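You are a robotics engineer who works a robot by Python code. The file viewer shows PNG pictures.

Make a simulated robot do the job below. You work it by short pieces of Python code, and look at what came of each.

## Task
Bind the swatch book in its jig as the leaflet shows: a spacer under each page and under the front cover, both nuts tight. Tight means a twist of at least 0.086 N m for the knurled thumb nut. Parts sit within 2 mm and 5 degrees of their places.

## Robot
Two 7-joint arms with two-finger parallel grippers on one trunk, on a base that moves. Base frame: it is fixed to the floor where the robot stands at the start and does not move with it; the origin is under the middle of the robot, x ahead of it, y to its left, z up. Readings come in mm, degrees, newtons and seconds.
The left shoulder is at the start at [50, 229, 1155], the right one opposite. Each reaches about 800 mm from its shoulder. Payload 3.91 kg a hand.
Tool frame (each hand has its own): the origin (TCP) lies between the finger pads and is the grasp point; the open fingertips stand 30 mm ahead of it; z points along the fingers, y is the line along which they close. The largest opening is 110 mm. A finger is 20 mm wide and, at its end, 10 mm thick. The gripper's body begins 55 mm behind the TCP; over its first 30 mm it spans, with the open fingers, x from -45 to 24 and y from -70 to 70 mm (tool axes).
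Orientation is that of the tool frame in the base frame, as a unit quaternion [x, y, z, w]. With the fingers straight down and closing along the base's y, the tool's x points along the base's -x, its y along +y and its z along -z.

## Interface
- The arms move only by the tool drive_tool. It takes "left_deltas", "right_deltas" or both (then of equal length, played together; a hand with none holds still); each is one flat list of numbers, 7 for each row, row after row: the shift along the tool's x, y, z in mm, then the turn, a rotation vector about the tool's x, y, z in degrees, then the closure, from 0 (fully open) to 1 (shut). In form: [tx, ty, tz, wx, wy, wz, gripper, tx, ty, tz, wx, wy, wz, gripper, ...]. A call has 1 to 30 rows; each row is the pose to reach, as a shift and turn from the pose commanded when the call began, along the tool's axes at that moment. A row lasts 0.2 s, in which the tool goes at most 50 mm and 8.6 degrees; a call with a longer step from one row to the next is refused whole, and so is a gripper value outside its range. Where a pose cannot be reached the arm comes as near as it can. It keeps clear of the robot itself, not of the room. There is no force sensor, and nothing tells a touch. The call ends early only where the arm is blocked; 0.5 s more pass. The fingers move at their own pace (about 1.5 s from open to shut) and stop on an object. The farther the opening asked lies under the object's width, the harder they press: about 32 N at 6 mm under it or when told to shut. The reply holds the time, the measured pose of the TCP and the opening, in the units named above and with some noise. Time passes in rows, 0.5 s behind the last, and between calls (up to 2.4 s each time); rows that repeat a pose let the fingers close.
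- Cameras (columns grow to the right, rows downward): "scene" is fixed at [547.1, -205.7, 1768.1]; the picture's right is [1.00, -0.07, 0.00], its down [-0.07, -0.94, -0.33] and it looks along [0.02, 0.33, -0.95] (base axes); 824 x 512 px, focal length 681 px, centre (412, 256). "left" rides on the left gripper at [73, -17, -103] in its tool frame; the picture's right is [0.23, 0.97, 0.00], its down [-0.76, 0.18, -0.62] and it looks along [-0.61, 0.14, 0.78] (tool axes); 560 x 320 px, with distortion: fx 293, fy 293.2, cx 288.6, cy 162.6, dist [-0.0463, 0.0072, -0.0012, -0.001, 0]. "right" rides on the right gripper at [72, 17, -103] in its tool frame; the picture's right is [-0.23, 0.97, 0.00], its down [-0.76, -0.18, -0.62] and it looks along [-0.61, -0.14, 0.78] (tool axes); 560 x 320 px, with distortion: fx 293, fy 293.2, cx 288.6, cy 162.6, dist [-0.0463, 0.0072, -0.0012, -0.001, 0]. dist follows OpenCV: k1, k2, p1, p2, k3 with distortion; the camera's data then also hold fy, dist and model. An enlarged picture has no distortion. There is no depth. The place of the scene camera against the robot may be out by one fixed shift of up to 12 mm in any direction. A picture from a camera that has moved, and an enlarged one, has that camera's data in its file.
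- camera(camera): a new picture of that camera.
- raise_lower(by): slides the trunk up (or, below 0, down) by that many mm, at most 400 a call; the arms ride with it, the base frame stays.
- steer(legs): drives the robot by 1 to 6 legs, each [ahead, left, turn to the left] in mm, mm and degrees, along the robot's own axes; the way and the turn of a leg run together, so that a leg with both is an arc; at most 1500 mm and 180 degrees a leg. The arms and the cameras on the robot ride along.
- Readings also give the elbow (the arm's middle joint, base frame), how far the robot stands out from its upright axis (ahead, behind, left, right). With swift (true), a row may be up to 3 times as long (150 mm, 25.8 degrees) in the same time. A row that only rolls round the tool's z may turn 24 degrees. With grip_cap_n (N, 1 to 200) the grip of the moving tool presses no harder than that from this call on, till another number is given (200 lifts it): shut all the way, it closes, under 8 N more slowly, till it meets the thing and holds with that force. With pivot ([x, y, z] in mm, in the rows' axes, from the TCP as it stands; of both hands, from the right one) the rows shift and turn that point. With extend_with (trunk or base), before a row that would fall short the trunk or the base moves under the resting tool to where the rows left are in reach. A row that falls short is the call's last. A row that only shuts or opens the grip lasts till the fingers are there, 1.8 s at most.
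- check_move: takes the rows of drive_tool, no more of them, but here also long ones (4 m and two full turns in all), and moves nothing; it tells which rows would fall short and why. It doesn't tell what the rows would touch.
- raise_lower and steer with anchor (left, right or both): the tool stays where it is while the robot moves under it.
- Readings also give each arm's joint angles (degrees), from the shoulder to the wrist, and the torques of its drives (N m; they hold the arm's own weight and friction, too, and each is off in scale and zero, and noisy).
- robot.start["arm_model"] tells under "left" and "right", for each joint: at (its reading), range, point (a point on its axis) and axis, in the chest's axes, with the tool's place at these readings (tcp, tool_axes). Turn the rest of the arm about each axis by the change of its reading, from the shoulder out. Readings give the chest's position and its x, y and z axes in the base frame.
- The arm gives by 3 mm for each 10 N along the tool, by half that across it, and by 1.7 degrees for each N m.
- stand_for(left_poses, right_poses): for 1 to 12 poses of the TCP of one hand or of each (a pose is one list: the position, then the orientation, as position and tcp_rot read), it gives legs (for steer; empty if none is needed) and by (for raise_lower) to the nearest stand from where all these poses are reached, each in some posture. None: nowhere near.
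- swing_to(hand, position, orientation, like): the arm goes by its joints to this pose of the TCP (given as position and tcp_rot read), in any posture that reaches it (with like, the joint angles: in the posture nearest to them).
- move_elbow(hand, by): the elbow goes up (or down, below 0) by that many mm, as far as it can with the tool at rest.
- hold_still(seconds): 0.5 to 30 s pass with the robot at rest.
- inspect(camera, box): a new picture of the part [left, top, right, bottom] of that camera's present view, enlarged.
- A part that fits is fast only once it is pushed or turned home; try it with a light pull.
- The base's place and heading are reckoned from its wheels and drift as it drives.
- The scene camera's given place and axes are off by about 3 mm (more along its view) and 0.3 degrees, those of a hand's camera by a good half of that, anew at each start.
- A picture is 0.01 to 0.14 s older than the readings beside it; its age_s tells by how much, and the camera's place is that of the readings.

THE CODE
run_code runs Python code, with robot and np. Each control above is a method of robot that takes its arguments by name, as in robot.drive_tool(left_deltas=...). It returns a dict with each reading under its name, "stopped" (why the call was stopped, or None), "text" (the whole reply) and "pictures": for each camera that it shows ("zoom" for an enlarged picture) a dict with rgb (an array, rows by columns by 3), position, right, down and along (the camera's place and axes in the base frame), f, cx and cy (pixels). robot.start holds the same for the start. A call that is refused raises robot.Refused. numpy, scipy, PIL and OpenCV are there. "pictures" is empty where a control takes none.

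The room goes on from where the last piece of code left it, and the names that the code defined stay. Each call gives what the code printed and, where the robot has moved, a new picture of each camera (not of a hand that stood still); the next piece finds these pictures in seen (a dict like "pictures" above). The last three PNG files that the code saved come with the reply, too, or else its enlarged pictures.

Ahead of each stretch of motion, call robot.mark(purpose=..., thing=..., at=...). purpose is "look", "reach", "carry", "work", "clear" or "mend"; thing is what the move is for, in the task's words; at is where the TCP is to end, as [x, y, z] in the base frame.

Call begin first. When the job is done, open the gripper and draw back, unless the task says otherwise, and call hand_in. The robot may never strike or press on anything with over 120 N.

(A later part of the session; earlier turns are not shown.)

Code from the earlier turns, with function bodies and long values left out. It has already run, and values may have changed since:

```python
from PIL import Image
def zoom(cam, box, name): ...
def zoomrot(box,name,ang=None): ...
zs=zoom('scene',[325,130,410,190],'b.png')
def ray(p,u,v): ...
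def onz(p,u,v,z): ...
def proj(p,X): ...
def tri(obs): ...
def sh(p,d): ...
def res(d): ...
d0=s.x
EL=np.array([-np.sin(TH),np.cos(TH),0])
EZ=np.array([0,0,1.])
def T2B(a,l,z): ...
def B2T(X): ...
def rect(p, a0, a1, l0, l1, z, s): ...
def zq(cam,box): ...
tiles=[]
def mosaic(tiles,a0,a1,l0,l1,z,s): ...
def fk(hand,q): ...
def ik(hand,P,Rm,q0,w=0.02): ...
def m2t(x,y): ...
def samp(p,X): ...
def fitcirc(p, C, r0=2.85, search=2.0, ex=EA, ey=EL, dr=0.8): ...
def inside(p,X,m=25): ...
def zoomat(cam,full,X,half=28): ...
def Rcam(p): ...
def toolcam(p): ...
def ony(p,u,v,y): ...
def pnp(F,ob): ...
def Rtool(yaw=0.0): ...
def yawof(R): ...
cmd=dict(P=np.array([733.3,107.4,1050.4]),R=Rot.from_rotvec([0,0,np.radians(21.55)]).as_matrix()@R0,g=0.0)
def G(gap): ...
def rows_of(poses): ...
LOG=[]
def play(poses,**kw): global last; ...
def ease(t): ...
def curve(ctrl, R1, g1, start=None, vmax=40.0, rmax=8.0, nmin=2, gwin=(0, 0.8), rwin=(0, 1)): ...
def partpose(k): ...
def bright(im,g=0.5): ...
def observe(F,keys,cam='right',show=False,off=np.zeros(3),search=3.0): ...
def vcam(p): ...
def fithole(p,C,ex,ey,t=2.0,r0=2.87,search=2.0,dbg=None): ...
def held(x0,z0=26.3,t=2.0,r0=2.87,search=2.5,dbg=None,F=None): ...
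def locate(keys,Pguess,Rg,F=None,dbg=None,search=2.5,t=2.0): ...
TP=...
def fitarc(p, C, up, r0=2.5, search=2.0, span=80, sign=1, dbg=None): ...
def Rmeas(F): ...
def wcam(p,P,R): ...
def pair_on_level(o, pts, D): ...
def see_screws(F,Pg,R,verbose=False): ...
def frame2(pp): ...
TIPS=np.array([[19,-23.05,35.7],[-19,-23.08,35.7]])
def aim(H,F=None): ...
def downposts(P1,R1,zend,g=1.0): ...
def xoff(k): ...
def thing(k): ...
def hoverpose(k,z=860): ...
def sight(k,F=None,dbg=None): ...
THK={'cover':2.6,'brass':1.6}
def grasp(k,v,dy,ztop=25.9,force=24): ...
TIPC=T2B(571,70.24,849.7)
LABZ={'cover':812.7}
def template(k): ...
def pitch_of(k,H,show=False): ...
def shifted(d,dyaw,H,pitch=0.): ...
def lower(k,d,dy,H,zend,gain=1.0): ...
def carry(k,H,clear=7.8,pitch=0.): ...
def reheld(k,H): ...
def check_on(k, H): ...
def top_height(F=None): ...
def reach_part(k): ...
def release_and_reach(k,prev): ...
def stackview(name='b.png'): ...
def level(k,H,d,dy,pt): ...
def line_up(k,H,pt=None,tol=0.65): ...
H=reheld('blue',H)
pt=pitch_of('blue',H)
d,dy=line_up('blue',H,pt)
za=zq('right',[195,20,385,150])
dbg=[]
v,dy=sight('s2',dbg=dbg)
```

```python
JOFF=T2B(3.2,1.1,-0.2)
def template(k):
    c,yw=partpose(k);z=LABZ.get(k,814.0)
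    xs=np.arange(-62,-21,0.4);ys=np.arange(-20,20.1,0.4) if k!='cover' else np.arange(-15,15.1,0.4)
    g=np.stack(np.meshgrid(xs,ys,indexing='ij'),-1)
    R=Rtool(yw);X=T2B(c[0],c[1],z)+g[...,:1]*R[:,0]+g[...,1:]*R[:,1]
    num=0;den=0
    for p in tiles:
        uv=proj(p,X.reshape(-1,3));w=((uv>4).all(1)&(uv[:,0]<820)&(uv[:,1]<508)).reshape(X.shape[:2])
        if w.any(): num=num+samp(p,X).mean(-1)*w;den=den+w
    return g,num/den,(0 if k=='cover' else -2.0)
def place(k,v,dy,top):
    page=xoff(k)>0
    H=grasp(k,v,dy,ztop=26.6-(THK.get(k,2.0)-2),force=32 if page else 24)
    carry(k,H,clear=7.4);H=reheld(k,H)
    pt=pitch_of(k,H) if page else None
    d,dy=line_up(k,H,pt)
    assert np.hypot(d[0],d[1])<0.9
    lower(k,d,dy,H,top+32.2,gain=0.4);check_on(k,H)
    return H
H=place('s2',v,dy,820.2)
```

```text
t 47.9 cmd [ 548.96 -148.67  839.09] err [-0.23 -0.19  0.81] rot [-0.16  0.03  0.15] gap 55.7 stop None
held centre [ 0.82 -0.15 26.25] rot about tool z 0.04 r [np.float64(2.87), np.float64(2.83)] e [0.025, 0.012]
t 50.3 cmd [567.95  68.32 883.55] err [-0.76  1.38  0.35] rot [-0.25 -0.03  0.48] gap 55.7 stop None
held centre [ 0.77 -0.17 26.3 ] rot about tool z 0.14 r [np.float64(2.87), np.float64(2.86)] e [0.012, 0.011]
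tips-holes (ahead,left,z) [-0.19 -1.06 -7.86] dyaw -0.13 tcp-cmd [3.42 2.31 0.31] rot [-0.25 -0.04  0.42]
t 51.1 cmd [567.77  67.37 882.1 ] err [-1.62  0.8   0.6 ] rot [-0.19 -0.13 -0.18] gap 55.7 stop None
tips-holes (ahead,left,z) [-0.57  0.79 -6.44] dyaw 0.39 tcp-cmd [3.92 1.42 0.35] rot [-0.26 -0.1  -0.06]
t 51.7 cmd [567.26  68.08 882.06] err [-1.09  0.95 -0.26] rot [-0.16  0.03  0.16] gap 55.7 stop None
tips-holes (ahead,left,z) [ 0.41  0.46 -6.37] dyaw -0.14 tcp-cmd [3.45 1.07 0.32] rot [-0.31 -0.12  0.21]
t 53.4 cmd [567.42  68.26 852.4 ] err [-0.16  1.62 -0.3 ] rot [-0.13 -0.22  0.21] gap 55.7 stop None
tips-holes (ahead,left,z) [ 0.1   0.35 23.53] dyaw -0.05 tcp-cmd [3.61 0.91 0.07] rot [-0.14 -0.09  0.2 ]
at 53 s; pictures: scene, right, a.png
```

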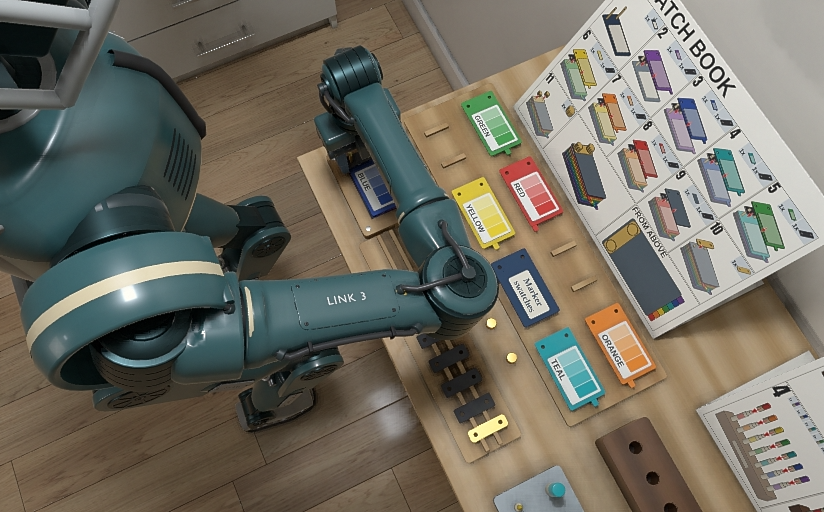

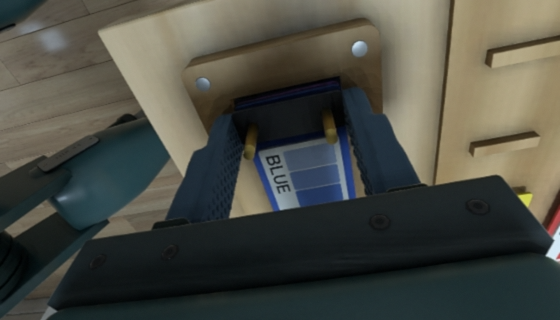

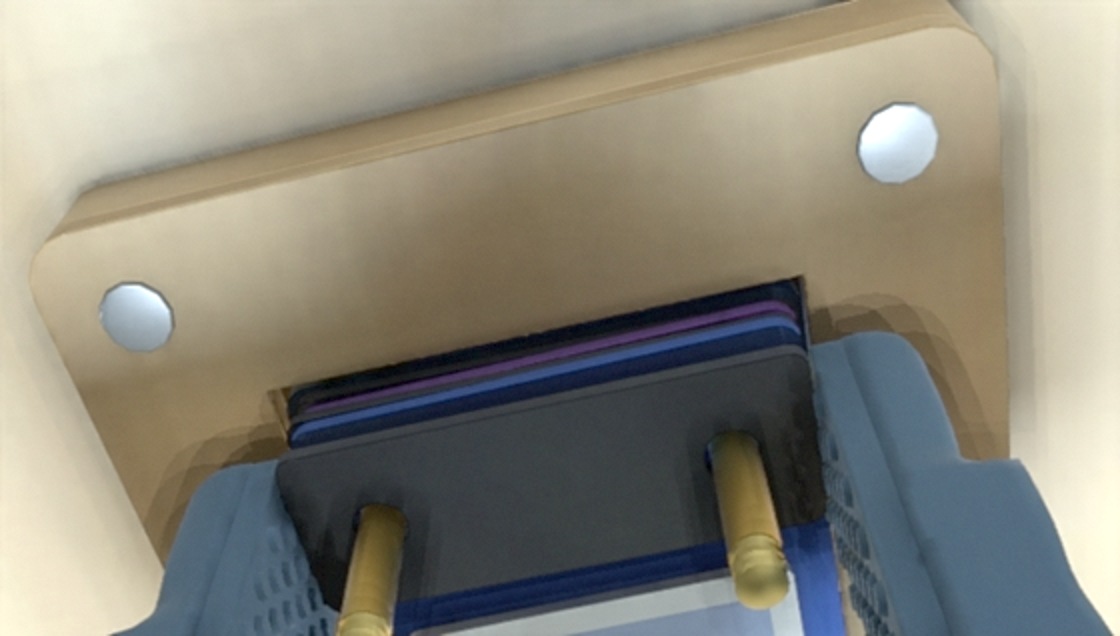

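```python
JOFF=T2B(3.35,1.15,-0.1)
def line_up(k,H,pt=None,tol=1.05):
    d,dy=aim(H)
    for i in range(3):
        dp=0. if pt is None else pt-np.degrees(np.arcsin(-cmd['R'][2,0]))
        if abs(dp)<3.5: dp=0.
        if np.hypot(d[0],d[1])<tol and abs(dy)<0.9 and dp==0: break
        P1,R1=shifted(d*[0.6,0.6,1]+[0,0,4.2+THK.get(k,2.0)],dy*0.4,H,dp)
        robot.mark(purpose='carry',thing=thing(k),at=P1.tolist())
        play(curve([P1],R1,1.0,nmin=2));d,dy=aim(H)
    return d,dy
def place(k,v,dy,top):
    page=xoff(k)>0
    H=grasp(k,v,dy*0.6,ztop=26.6-(THK.get(k,2.0)-2),force=32 if page else 24)
    carry(k,H,clear=7.2);H=reheld(k,H)
    pt=pitch_of(k,H) if page else None
    d,dy=line_up(k,H,pt)
    assert np.hypot(d[0],d[1])<1.1
    lower(k,d,dy,H,top+32.2,gain=0.5);check_on(k,H)
    return H
def next_part(k,prev,top):
    release_and_reach(k,prev);v,dy=sight(k);stackview()
    assert np.hypot(*B2T(v-cmd['R'][:,0]*xoff(k))[:2])<4.5 and abs(v[2]+48)<2.5 and abs(dy)<2
    return place(k,v,dy,top)
H=next_part('teal','s2',822.2)
```

```text
t 54.2 cmd [567.42  68.26 852.4 ] err [-1.34  0.26 -0.4 ] rot [-0.06 -0.32  0.21] gap 69.7 stop None
t 57.7 cmd [ 693.25 -315.03  860.2 ] err [ 1.1  -0.64 -1.8 ] rot [ 0.03 -0.25  0.21] gap 69.7 stop None
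teal holes from TCP [  0.4   10.09 -46.84] yaw -0.01 hand yaw 0.19 vs map [0.35 1.04 1.68]
t 59.6 cmd [ 693.64 -313.95  839.96] err [-0.11  0.53 -1.16] rot [-0.13 -0.22  0.32] gap 55.4 stop None
held centre [ 7.86 -0.24 27.7 ] rot about tool z -0.74 r [np.float64(2.84), np.float64(2.83)] e [0.011, 0.012]
t 63.2 cmd [567.78  61.23 884.7 ] err [ 0.24  1.04 -0.  ] rot [0.03 0.16 0.11] gap 55.4 stop None
held centre [ 7.87 -0.25 27.66] rot about tool z -0.64 r [np.float64(2.85), np.float64(2.84)] e [0.013, 0.014]
pitch (tail down) 0.1 dy 0.04 drz -0.04 match 0.99
tips-holes (ahead,left,z) [-1.77 -0.58 -6.72] dyaw 0.22 tcp-cmd [ 5.18  1.69 -0.62] rot [0.05 0.07 0.06]
t 63.9 cmd [566.73  60.88 884.18] err [0.21 0.85 0.22] rot [0.1  0.06 0.02] gap 55.4 stop None
tips-holes (ahead,left,z) [-0.12  0.09 -6.85] dyaw 0.17 tcp-cmd [4.59 1.35 0.02] rot [0.09 0.03 0.05]
t 65.6 cmd [566.68  60.93 854.4 ] err [-0.26  1.12  0.3 ] rot [-0.41 -0.    0.1 ] gap 55.4 stop None
tips-holes (ahead,left,z) [ 0.1   0.48 22.8 ] dyaw -0.01 tcp-cmd [4.37 1.23 0.24] rot [-0.57 -0.13  0.15]
at 66 s; pictures: scene, right, b.png, a.png
```

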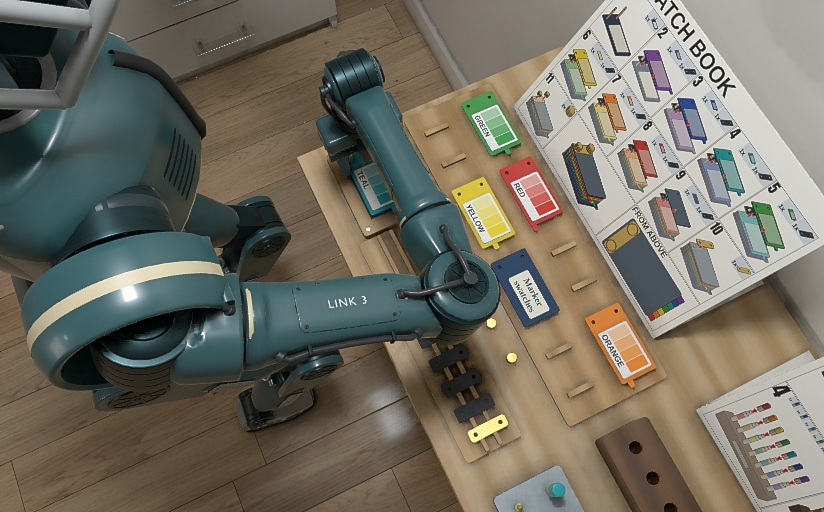

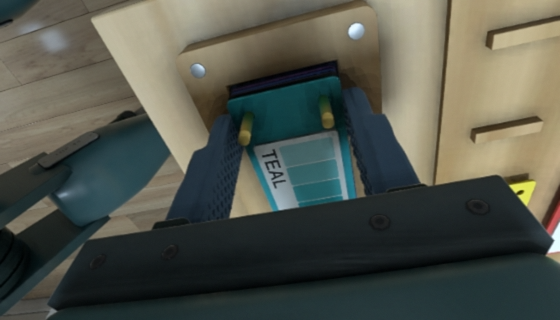

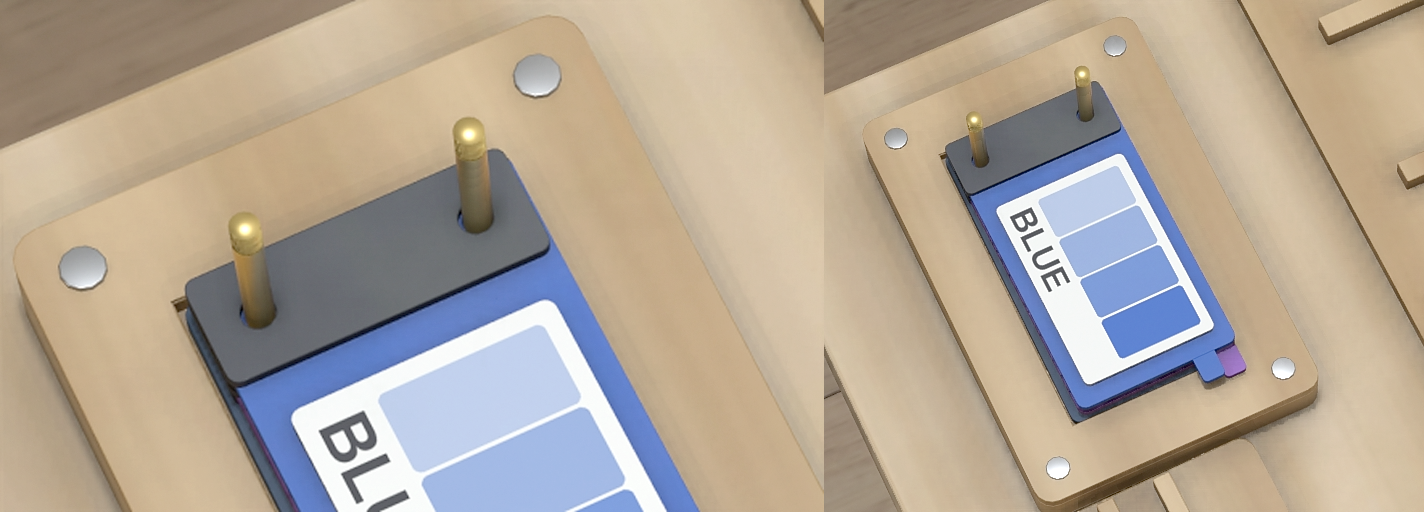

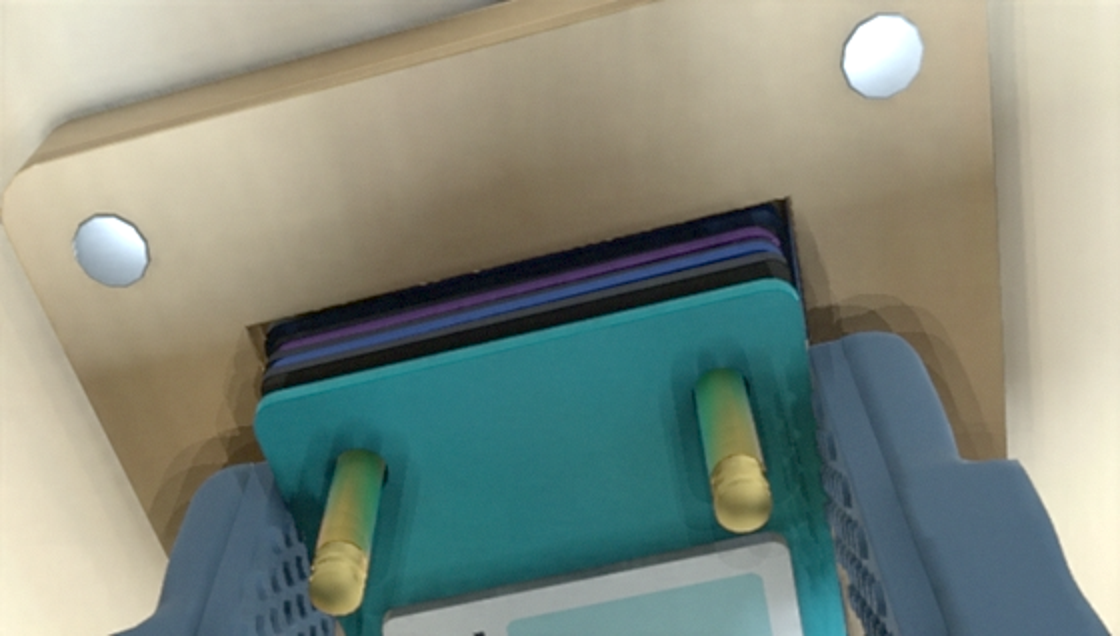

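```python
JOFF=T2B(3.6,1.2,-0.1)
def next_part(k,prev,top):
    release_and_reach(k,prev);v,dy=sight(k);stackview()
    z0=-47.8+THK.get(k,2.0)-2
    assert np.hypot(*B2T(v-cmd['R'][:,0]*xoff(k))[:2])<4.5 and abs(v[2]-z0)<2.5 and abs(dy)<2
    v[2]=z0+0.5*(v[2]-z0)-0.3
    return place(k,v,dy,top)
H=next_part('s3','teal',824.2)
```

```text
t 66.2 cmd [566.68  60.93 854.4 ] err [-1.43  0.61 -0.  ] rot [-0.06 -0.32  0.  ] gap 69.1 stop None
t 69.0 cmd [ 546.99 -187.35  860.2 ] err [1.42 0.45 0.3 ] rot [0.25 0.04 0.29] gap 69.1 stop None
s3 holes from TCP [ -0.76   0.69 -47.34] yaw 0.84 hand yaw 1.16 vs map [0.13 0.5  0.97]
t 70.7 cmd [ 546.23 -186.67  838.93] err [ 1.56 -0.43  0.17] rot [0.19 0.13 0.06] gap 55.7 stop None
held centre [ 0.95 -0.14 26.38] rot about tool z 0.21 r [np.float64(2.88), np.float64(2.89)] e [0.013, 0.025]
t 73.3 cmd [567.54  68.09 883.38] err [ 1.69 -0.28  1.82] rot [0.19 0.13 0.47] gap 55.4 stop None
held centre [ 0.93 -0.16 26.38] rot about tool z 0.18 r [np.float64(2.88), np.float64(2.88)] e [0.012, 0.011]
tips-holes (ahead,left,z) [-2.16  1.47 -8.91] dyaw -0.29 tcp-cmd [ 5.81 -0.25  1.61] rot [0.01 0.07 0.4 ]
t 73.9 cmd [566.25  68.97 880.67] err [-0.3   0.58  0.43] rot [ 0.16 -0.03  0.01] gap 55.4 stop None
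tips-holes (ahead,left,z) [ 0.38  0.07 -5.52] dyaw 0.26 tcp-cmd [4.56 0.25 0.93] rot [ 0.04  0.07 -0.04]
t 75.4 cmd [566.44  69.   856.4 ] err [0.79 0.25 0.8 ] rot [ 0.16 -0.03 -0.11] gap 55.2 stop None
tips-holes (ahead,left,z) [ 0.74 -0.05 19.68] dyaw 0.24 tcp-cmd [3.93 0.32 0.01] rot [ 0.09 -0.1  -0.14]
at 75 s; pictures: scene, right, b.png, a.png
```

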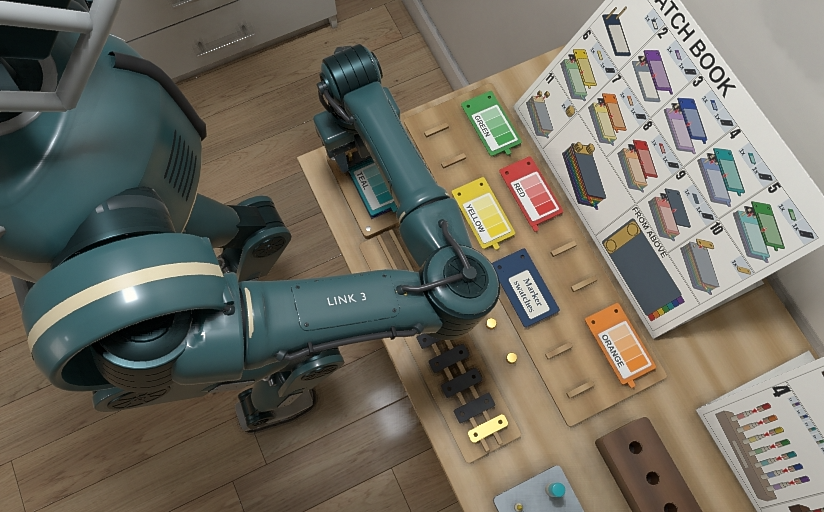

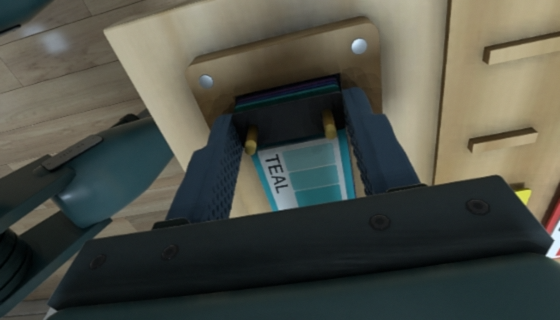

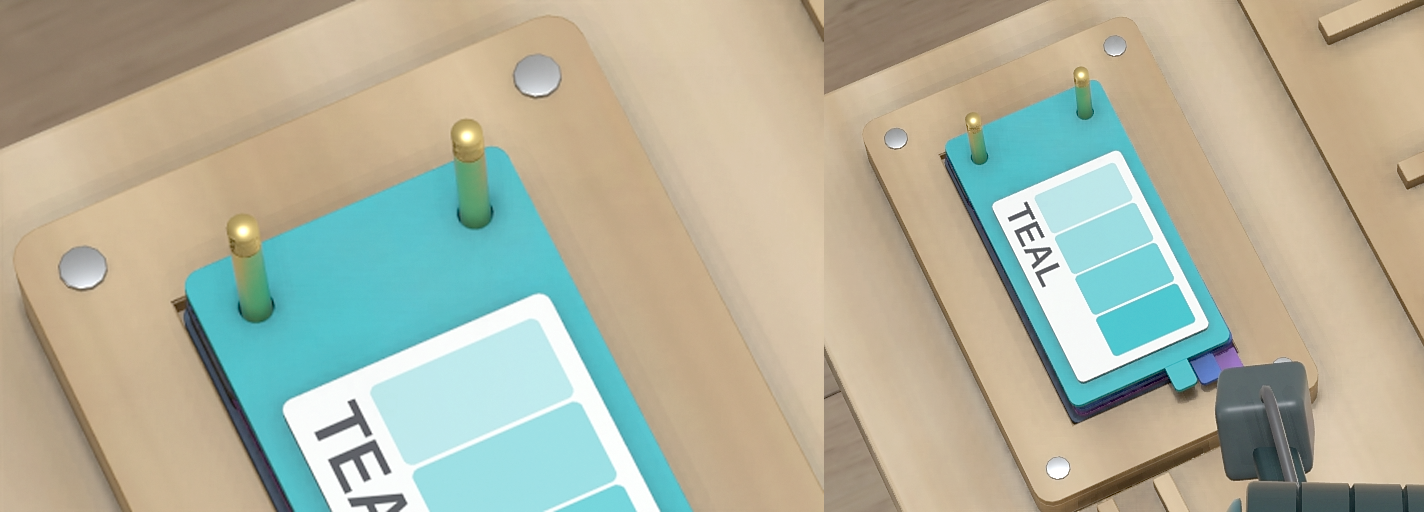

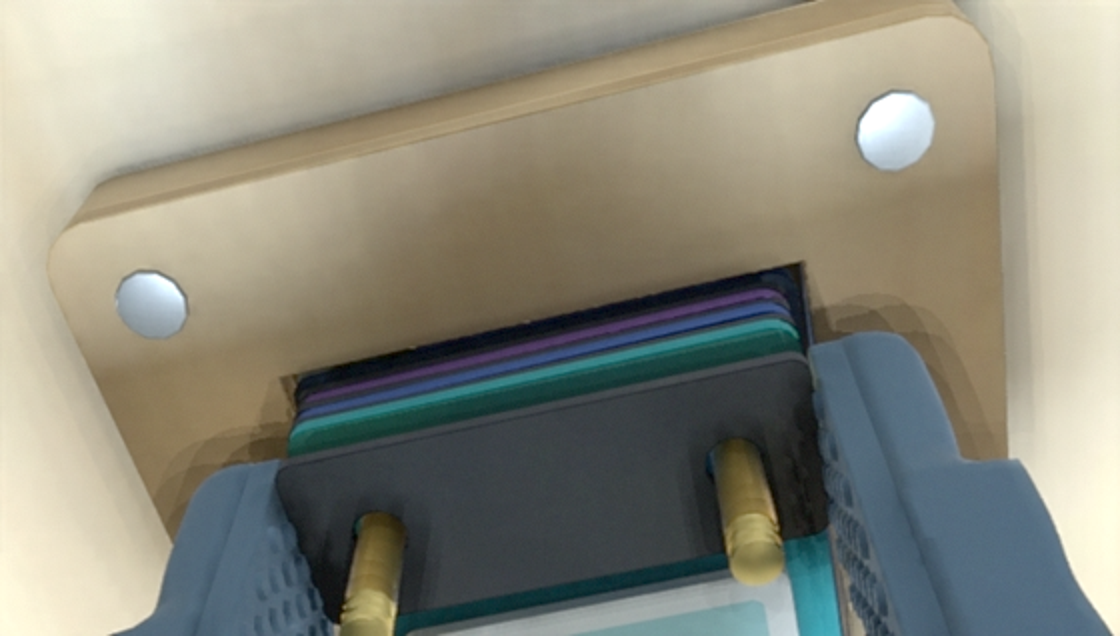

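```python
TIPS0=TIPS.copy();TIPC0=TIPC.copy()
def scene_tips(p):
    out=[]
    for a in (589.9,551.9):
        C,r_,e=fitarc(p,T2B(a,70.1,850),EZ,r0=2.55,search=2.0,span=85)
        out.append(onz(p,*proj(p,C)[0],850))
        if e>0.06 or abs(r_-2.55)>0.2: print('tip?',r_,e)
    return B2T(np.array(out))
REF=scene_tips(sh(zs,d0));print(REF,scene_tips(TP)-REF)
def track(p):
    global TIPS,TIPC
    s=scene_tips(p)-REF;s[:,2]=0;print('posts shifted',s[0,:2],s[1,:2])
    assert np.abs(s).max()<1.5
    TIPS=TIPS0+s;TIPC=TIPC0+T2B(*s.mean(0))
def next_part(k,prev,top):
    release_and_reach(k,prev);v,dy=sight(k);track(stackview())
    z0=-47.8+THK.get(k,2.0)-2
    assert np.hypot(*B2T(v-cmd['R'][:,0]*xoff(k))[:2])<4.5 and abs(v[2]-z0)<2.5 and abs(dy)<2
    v[2]=z0+0.5*(v[2]-z0)-0.3
    return place(k,v,dy,top)
JOFF=T2B(4.0,0.9,0.1)
tgt,R=hoverpose('green');print(robot.check_move(right_deltas=rows_of([(cmd['P']+[0,0,60],R,0.4),(tgt+[0,0,50],R,0.4),(tgt-[0,0,23],R,0.4)]))['text'])
```

```text
[[589.78  69.83 850.  ]
 [551.76  69.8  850.  ]] [[-0.07  0.01 -0.  ]
 [-0.04  0.02  0.  ]]
every row is in reach
at 75 s; pictures: scene
```

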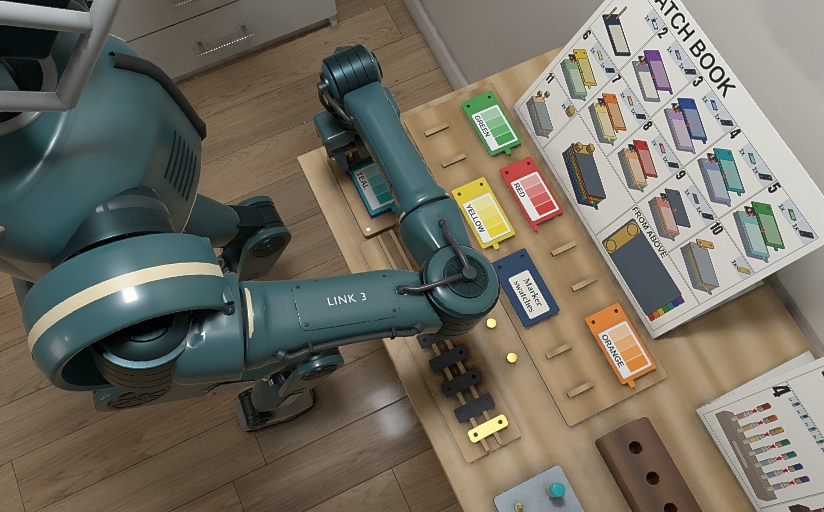

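```python
def scene_tips(p):
    out=[];ok=True
    for a in (589.9,551.9):
        C,r_,e=fitarc(p,T2B(a,70.1,850),EZ,r0=2.55,search=2.0,span=85)
        out.append(onz(p,*proj(p,C)[0],850))
        if e>0.06 or abs(r_-2.55)>0.2: print('tip?',r_,e);ok=False
    return B2T(np.array(out)) if ok else None
def track(p):
    global TIPS,TIPC
    s=scene_tips(p)
    if s is None or np.abs(s-REF).max()>1.3 or abs((s-REF)[0,0]-(s-REF)[1,0])>0.25: print('tips not seen');return
    s=s-REF;s[:,2]=0;print('posts shifted',s[0,:2],s[1,:2])
    TIPS=TIPS0+s;TIPC=TIPC0+T2B(*s.mean(0))
H=next_part('green','s3',826.2)
```

```text
t 76.0 cmd [566.44  69.   856.4 ] err [-0.55  1.21 -2.1 ] rot [ 0.06 -0.09 -0.11] gap 69.4 stop None
t 78.5 cmd [775.2   75.11 860.2 ] err [0.31 0.3  0.7 ] rot [ 0.16 -0.03 -0.04] gap 69.4 stop None
green holes from TCP [  0.21   9.82 -48.53] yaw -0.1 hand yaw -0.03 vs map [ 0.86 -0.52  1.76]
posts shifted [-0.48 -0.34] [-0.43 -0.31]
t 80.5 cmd [775.42  75.94 838.33] err [-0.82  1.23 -0.73] rot [ 0.16 -0.03 -0.01] gap 55.5 stop None
held centre [ 7.17 -0.29 26.06] rot about tool z -1.02 r [np.float64(2.82), np.float64(2.81)] e [0.011, 0.011]
t 82.9 cmd [566.69  61.84 882.86] err [ 0.5  -0.53 -1.36] rot [0.1  0.06 0.14] gap 55.5 stop None
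held centre [ 7.21 -0.31 26.04] rot about tool z -0.95 r [np.float64(2.86), np.float64(2.85)] e [0.023, 0.011]
pitch (tail down) 0.04 dy 0.08 drz -0.09 match 0.99
tips-holes (ahead,left,z) [ 0.09  0.31 -6.75] dyaw 0.04 tcp-cmd [ 4.02  0.59 -0.36] rot [-0.09  0.15  0.15]
t 84.4 cmd [566.74  61.99 858.4 ] err [-1.1  -0.82 -0.2 ] rot [0.1  0.06 0.12] gap 55.5 stop None
tips-holes (ahead,left,z) [ 0.31  0.31 17.28] dyaw 0.1 tcp-cmd [3.81 0.44 0.08] rot [-0.1   0.22  0.14]
at 84 s; pictures: scene, right, b.png, a.png
```

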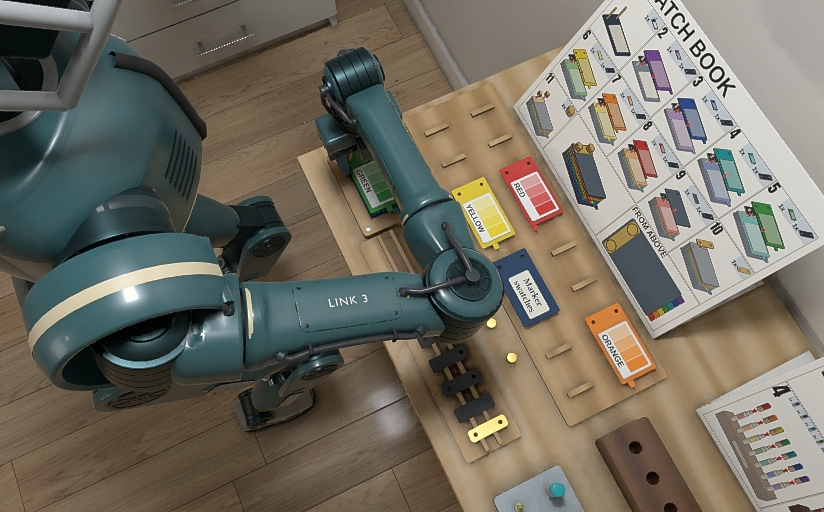

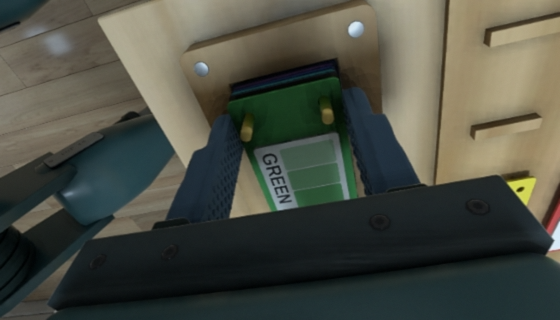

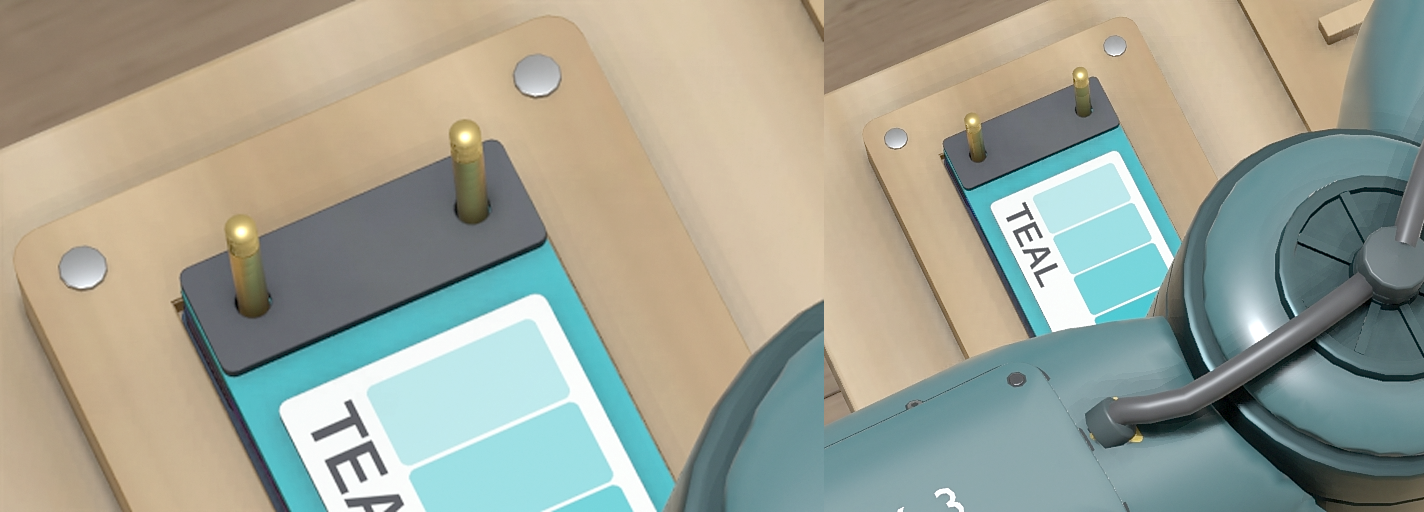

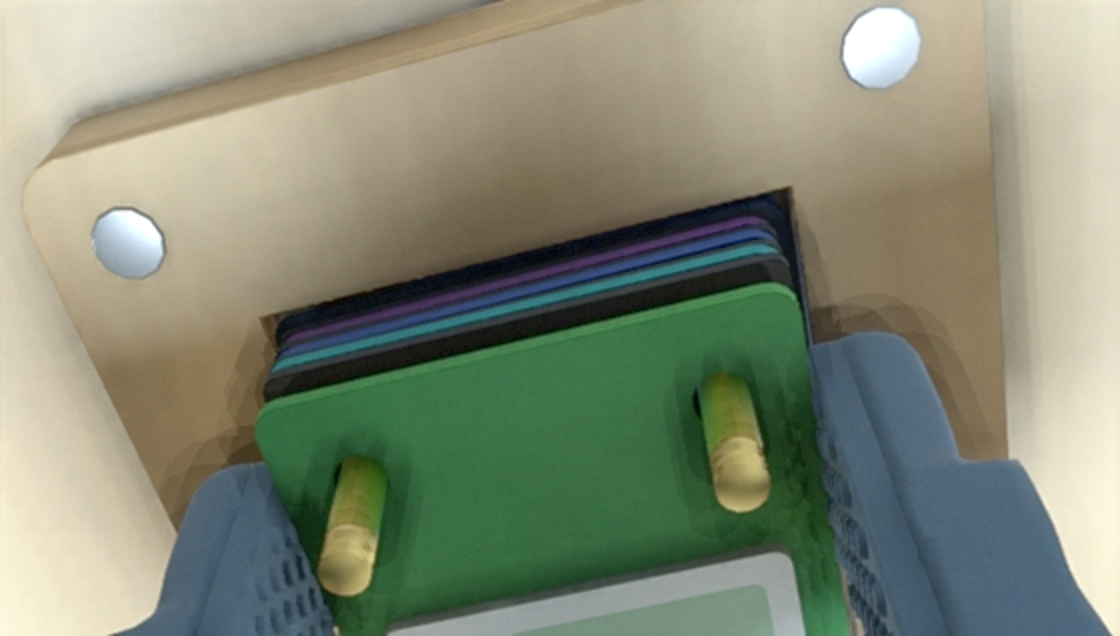

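```python
H=next_part('s4','green',828.2)
```

```text
t 84.9 cmd [566.74  61.99 858.4 ] err [-1.2  -0.79 -0.3 ] rot [0.03 0.16 0.12] gap 69.4 stop None
t 87.6 cmd [ 547.45 -225.33  860.2 ] err [-0.54 -1.21  0.6 ] rot [ 0.25  0.04 -0.12] gap 69.4 stop None
s4 holes from TCP [  1.07   2.17 -48.9 ] yaw 0.75 hand yaw 0.64 vs map [1.16 0.54 0.65]
posts shifted [-0.49 -0.36] [-0.43 -0.33]
t 89.7 cmd [ 548.52 -223.16  838.15] err [-2.01  1.3   0.15] rot [0.09 0.07 0.23] gap 55.6 stop None
held centre [-1.83 -0.17 26.3 ] rot about tool z 0.19 r [np.float64(2.86), np.float64(2.83)] e [0.023, 0.013]
t 92.7 cmd [566.71  70.82 883.1 ] err [-0.96  1.49  0.1 ] rot [ 0.06 -0.09 -0.08] gap 55.6 stop None
held centre [-1.79 -0.16 26.22] rot about tool z 0.24 r [np.float64(2.86), np.float64(2.87)] e [0.012, 0.013]
tips-holes (ahead,left,z) [ 0.71 -0.98 -7.29] dyaw 0.27 tcp-cmd [3.23 1.81 0.11] rot [ 0.05 -0.11 -0.1 ]
t 93.2 cmd [567.14  70.24 882.01] err [-1.16  1.02 -1.21] rot [ 0.06 -0.09 -0.19] gap 55.6 stop None
tips-holes (ahead,left,z) [ 0.03  0.33 -5.88] dyaw 0.27 tcp-cmd [ 3.57  1.2  -0.22] rot [-0.19  0.05 -0.19]
t 94.8 cmd [567.15  70.4  860.4 ] err [-1.04  0.91  0.7 ] rot [ 0.22 -0.12  0.09] gap 55.1 stop None
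tips-holes (ahead,left,z) [ 0.07  0.35 15.33] dyaw -0.19 tcp-cmd [3.44 0.93 0.19] rot [-0.01 -0.13  0.19]
at 95 s; pictures: scene, right, b.png, a.png
```

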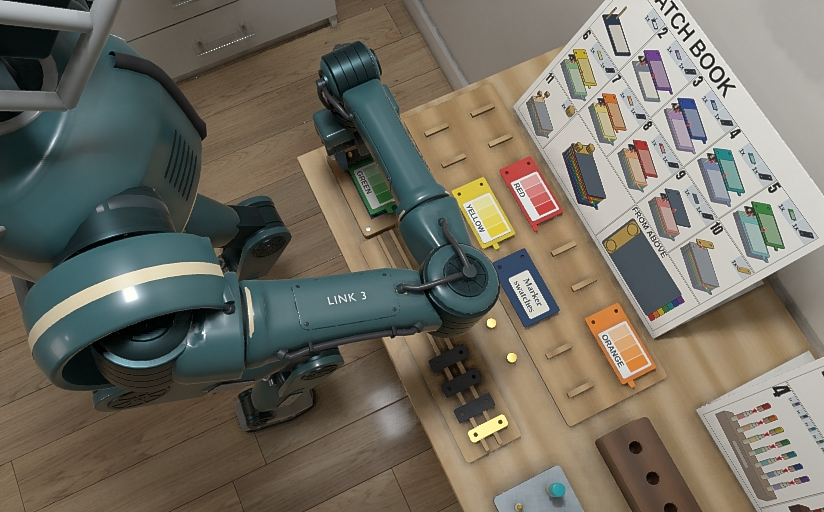

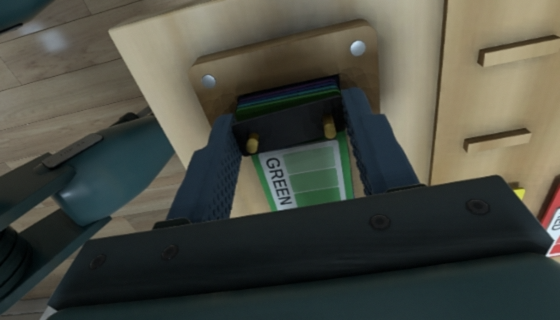

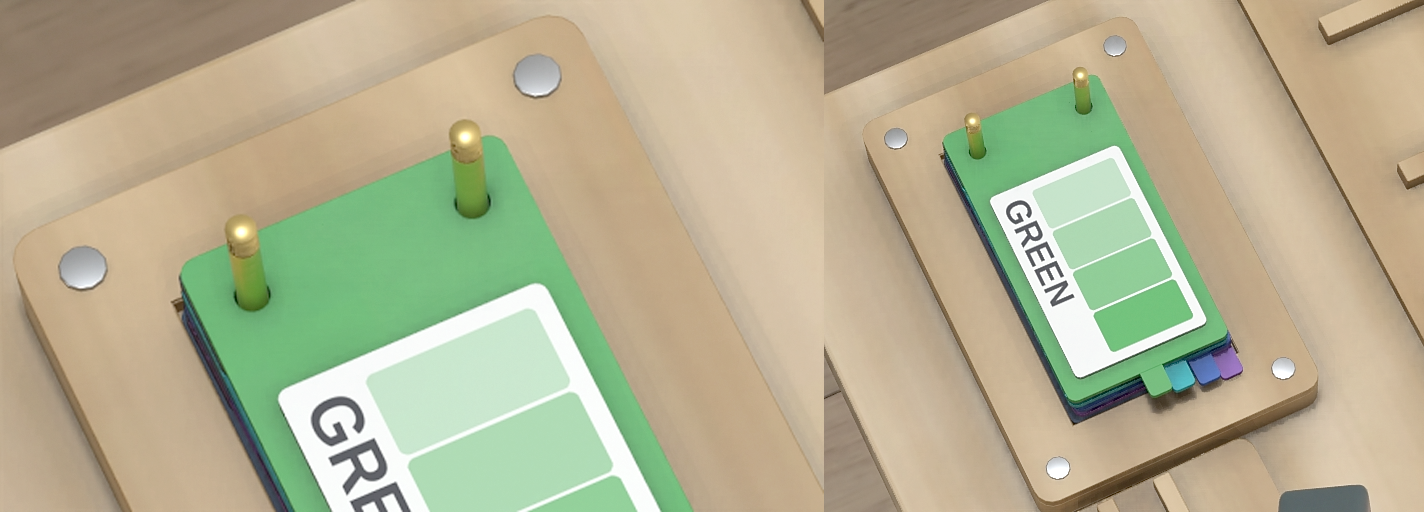

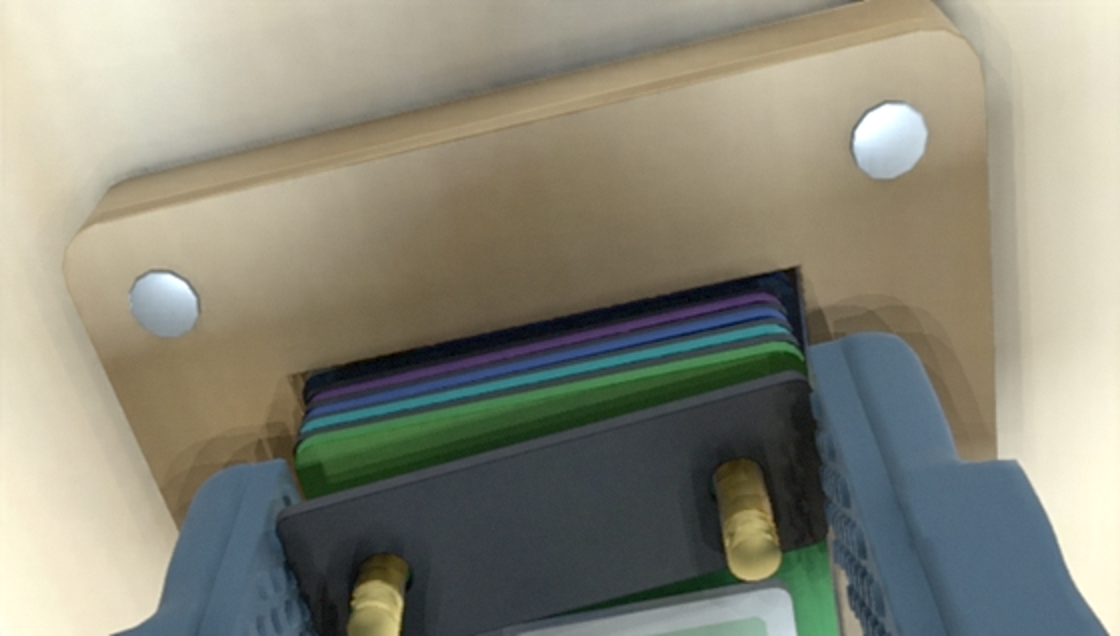

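```python
robot.mark(purpose='clear',thing='spacer',at=cmd['P'].tolist())
play([(cmd['P'].copy(),cmd['R'].copy(),G(69))])
za=zq('right',[195,20,385,150]);Image.fromarray(bright(za['rgb'],0.7)).resize((1120,636)).save('a.png')
```

```text
t 95.7 cmd [567.15  70.4  860.4 ] err [-0.37 -0.65 -0.3 ] rot [ 0.22 -0.12  0.09] gap 69.2 stop None
at 96 s; pictures: scene, right, a.png
```

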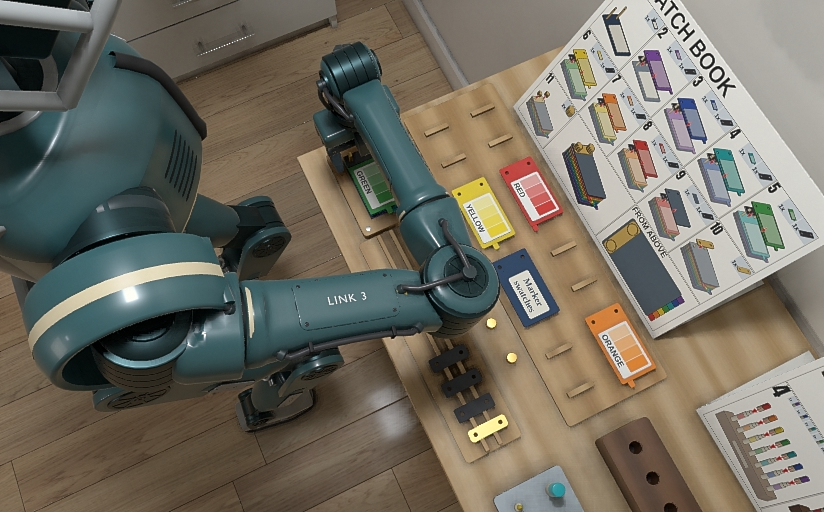

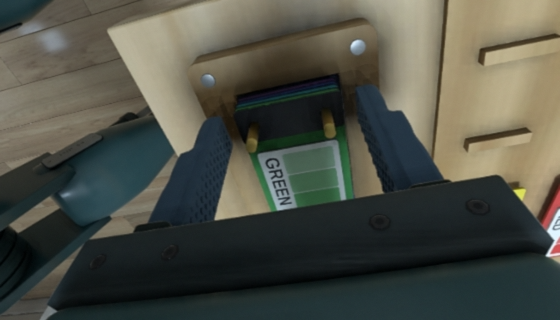

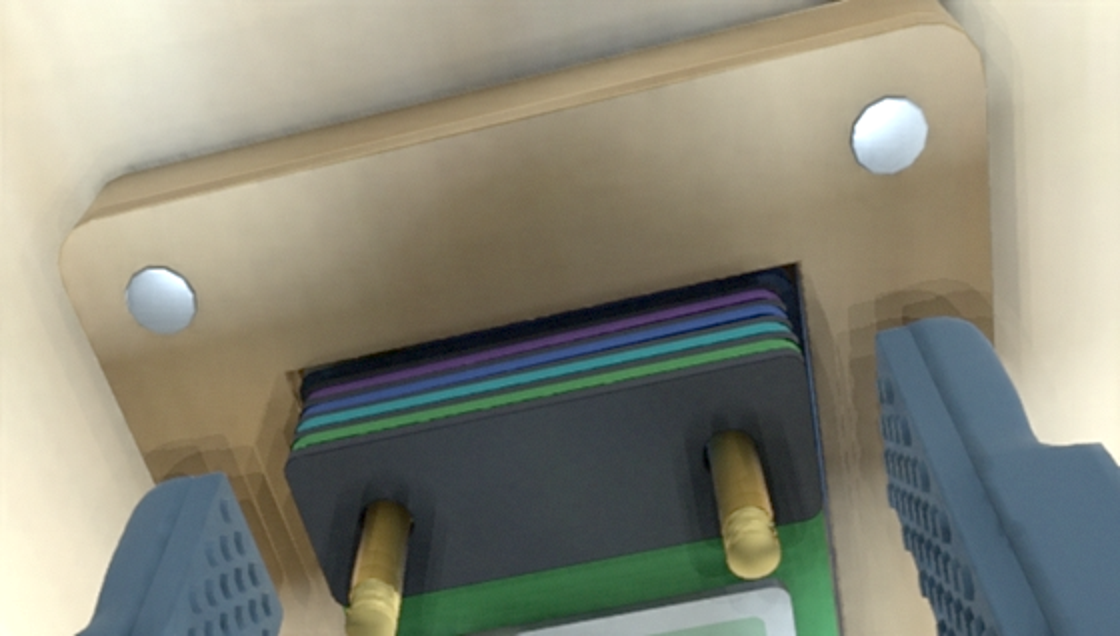

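```python
JOFF=T2B(3.7,1.0,0.0)
def place(k,v,dy,top):
    page=xoff(k)>0
    H=grasp(k,v,dy*0.6,ztop=26.6-(THK.get(k,2.0)-2),force=32)
    carry(k,H,clear=7.2);H=reheld(k,H)
    pt=pitch_of(k,H) if page else None
    d,dy=line_up(k,H,pt)
    assert np.hypot(d[0],d[1])<1.1
    lower(k,d,dy,H,top+32.2,gain=0.5);check_on(k,H)
    return H
def next_part(k,prev,top):
    if prev: release_and_reach(k,prev)
    else: reach_part(k)
    v,dy=sight(k);track(stackview())
    z0=-47.8+THK.get(k,2.0)-2
    assert np.hypot(*B2T(v-cmd['R'][:,0]*xoff(k))[:2])<4.5 and abs(v[2]-z0)<2.5 and abs(dy)<2
    v[2]=z0+0.5*(v[2]-z0)-0.3
    v=v-0.4*((v-cmd['R'][:,0]*xoff(k))@EL-0.5)*EL
    return place(k,v,dy,top)
H=next_part('yellow',None,830.2)
```

```text
t 98.0 cmd [693.23 -55.05 860.2 ] err [ 0.3 -1.1 -2.1] rot [ 0.22 -0.13  0.38] gap 69.2 stop None
yellow holes from TCP [ -0.19  11.45 -46.2 ] yaw 0.04 hand yaw 0.46 vs map [0.25 0.41 1.57]
posts shifted [-0.42 -0.36] [-0.37 -0.35]
t 99.9 cmd [693.01 -53.37 839.5 ] err [-0.59  0.14 -1.7 ] rot [0.25 0.03 0.06] gap 55.3 stop None
held centre [ 8.58 -0.34 25.43] rot about tool z -1.62 r [np.float64(2.82), np.float64(2.83)] e [0.012, 0.012]
t 102.1 cmd [566.99  60.3  882.33] err [-0.62  0.8  -2.23] rot [ 0.   -0.   -0.18] gap 0.2 stop None
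held centre [ 8.61 -0.71 28.04] rot about tool z -1.43 r [np.float64(2.9), np.float64(3.18)] e [0.136, 0.115]
pitch (tail down) 4.66 dy -2.23 drz -3.22 match 0.05
tips-holes (ahead,left,z) [-0.03 -0.37 -2.44] dyaw 0.39 tcp-cmd [ 4.05  1.37 -2.14] rot [-0.09 -0.08 -0.08]
t 102.9 cmd [567.06  62.38 886.7 ] err [ 1.79  1.17 -1.4 ] rot [ 0.21 -0.04  0.01] gap 0.2 stop None
tips-holes (ahead,left,z) [-0.49 -0.52 -7.07] dyaw 0.32 tcp-cmd [ 4.68  1.62 -1.3 ] rot [ 0.17  0.1  -0.05]
t 104.4 cmd [566.83  62.12 862.4 ] err [-0.8  -0.25  0.4 ] rot [ 0.37 -0.07 -0.15] gap 0.2 stop None
tips-holes (ahead,left,z) [-0.26  0.72 15.87] dyaw 0.21 tcp-cmd [4.55 0.65 0.06] rot [ 0.14 -0.1  -0.17]
at 104 s; pictures: scene, right, b.png, a.png
```

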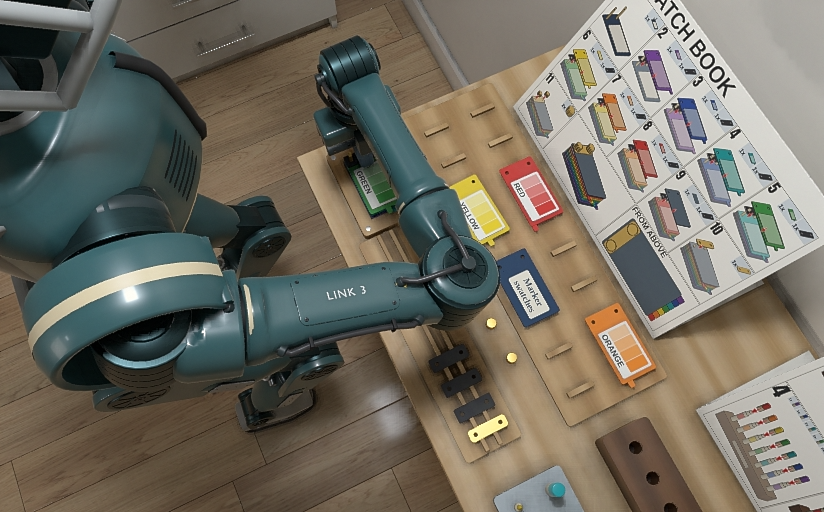

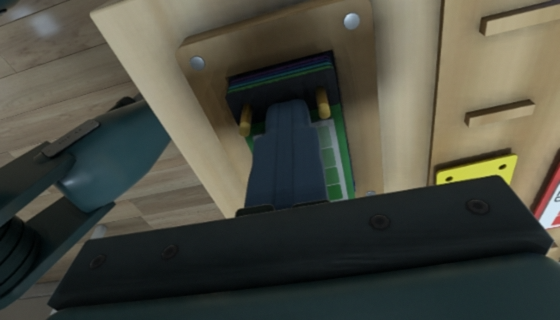

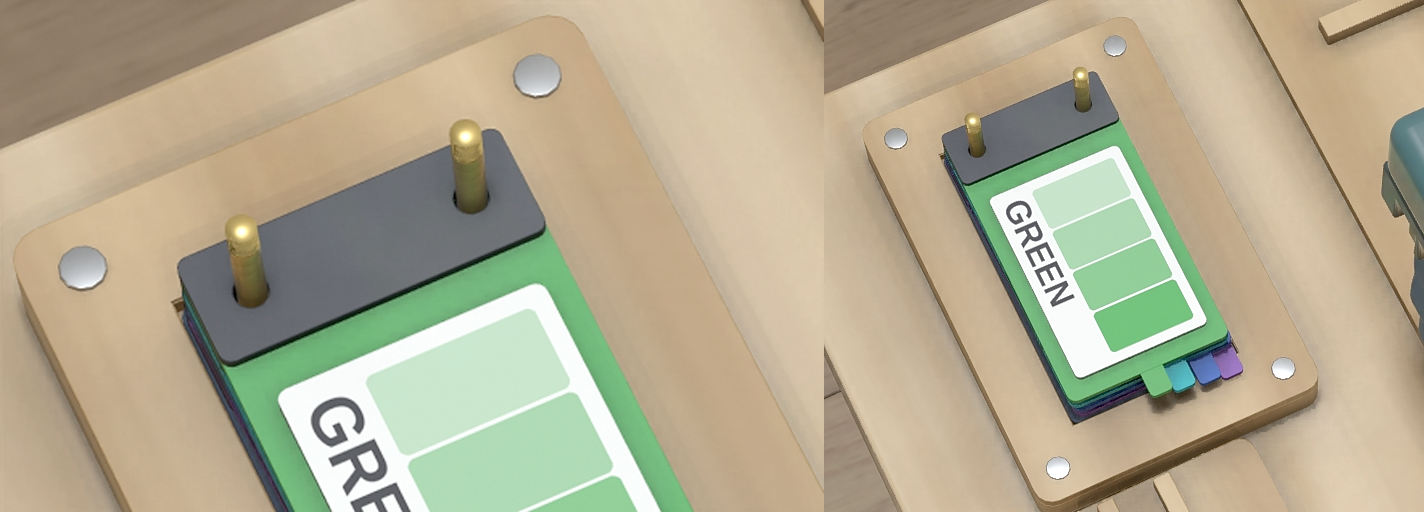

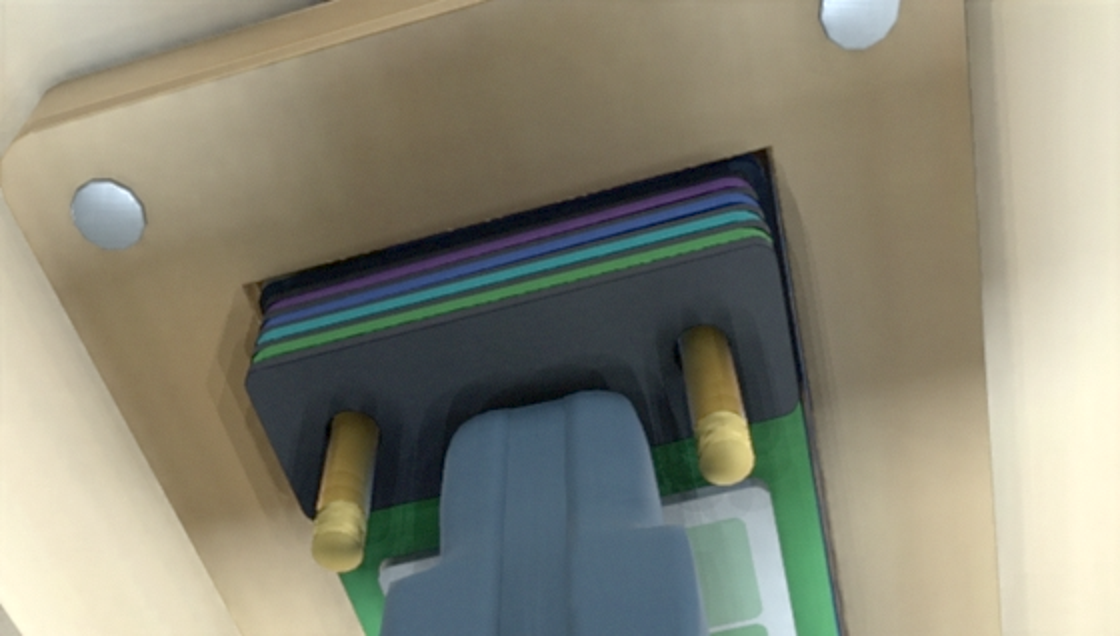

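```python
zy=sh(zq('scene',[430,165,570,255]),d0);Image.fromarray(bright(zy['rgb'],0.8)).save('b.png')
za=zq('right',[410,130,540,204]);Image.fromarray(bright(za['rgb'],0.7)).resize((1120,636)).save('a.png')
Image.fromarray(rect(zy,655,740,-160,-15,812,7)).save('c.png')
for c_,r_ in LOG[-6:]: print(r_['text'].split('\n')[0],r_['right_finger_gap'],r_['right_joint torques'])
print(LOG[-3][1]['text'])
```

```text
time_s: 95.7 69.2 [12.23, -2.21, 8.4, 2.33, -0.11, 0.01, 0.09]
time_s: 98.0 69.2 [13.95, 0.44, 8.42, 1.86, -0.15, -0.02, 0.11]
time_s: 99.9 55.3 [13.9, -0.19, 8.78, 2.08, -0.04, -0.03, 0.05]
time_s: 102.1 0.2 [11.75, -1.04, 8.39, 2.04, -0.1, -0.08, 0.04]
time_s: 102.9 0.2 [12.56, -0.97, 8.58, 2.15, -0.01, 0.16, 0.09]
time_s: 104.4 0.2 [11.29, -1.11, 7.26, 2.11, 0.02, 0.26, 0.09]
time_s: 102.1
left_position: [458.4, 510.1, 1060.4]
left_tcp_rot: [-0.187, 0.982, 0.0, 0.0]
left_finger_gap: 109.8
left_joint angles: [93.6, 57.7, -75.4, 115.1, -80.5, 105.1, -121.1]
left_joint torques: [10.84, -0.3, 5.71, -0.81, -0.06, -0.12, -0.01]
left_elbow: [218.6, 667.8, 1169.5]
right_position: [504.1, 265.3, 880.1]
right_tcp_rot: [0.576, 0.818, 0.0, 0.0]
right_finger_gap: 0.2
right_joint angles: [72.2, 16.9, -87.6, 108.9, -107.0, 92.8, 3.1]
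right_joint torques: [11.75, -1.04, 8.39, 2.04, -0.1, -0.08, 0.04]
right_elbow: [606.2, -17.6, 1061.3]
right joints allow a turn about the tool's z of: [180.0, -170.0]
trunk travel left (down, up): [-375.0, 128.0]
robot x, y, heading: [180.9, 138.1, 21.5]
stands out: [444.0, 295.0, 547.0, 350.0]
chest position: [178.5, 135.7, 1152.7]
chest axes: [[0.9299, 0.3679, 0.0], [-0.3679, 0.9299, 0.0], [0.0, 0.0, 1.0]]
at 104 s; pictures: b.png, a.png, c.png
```

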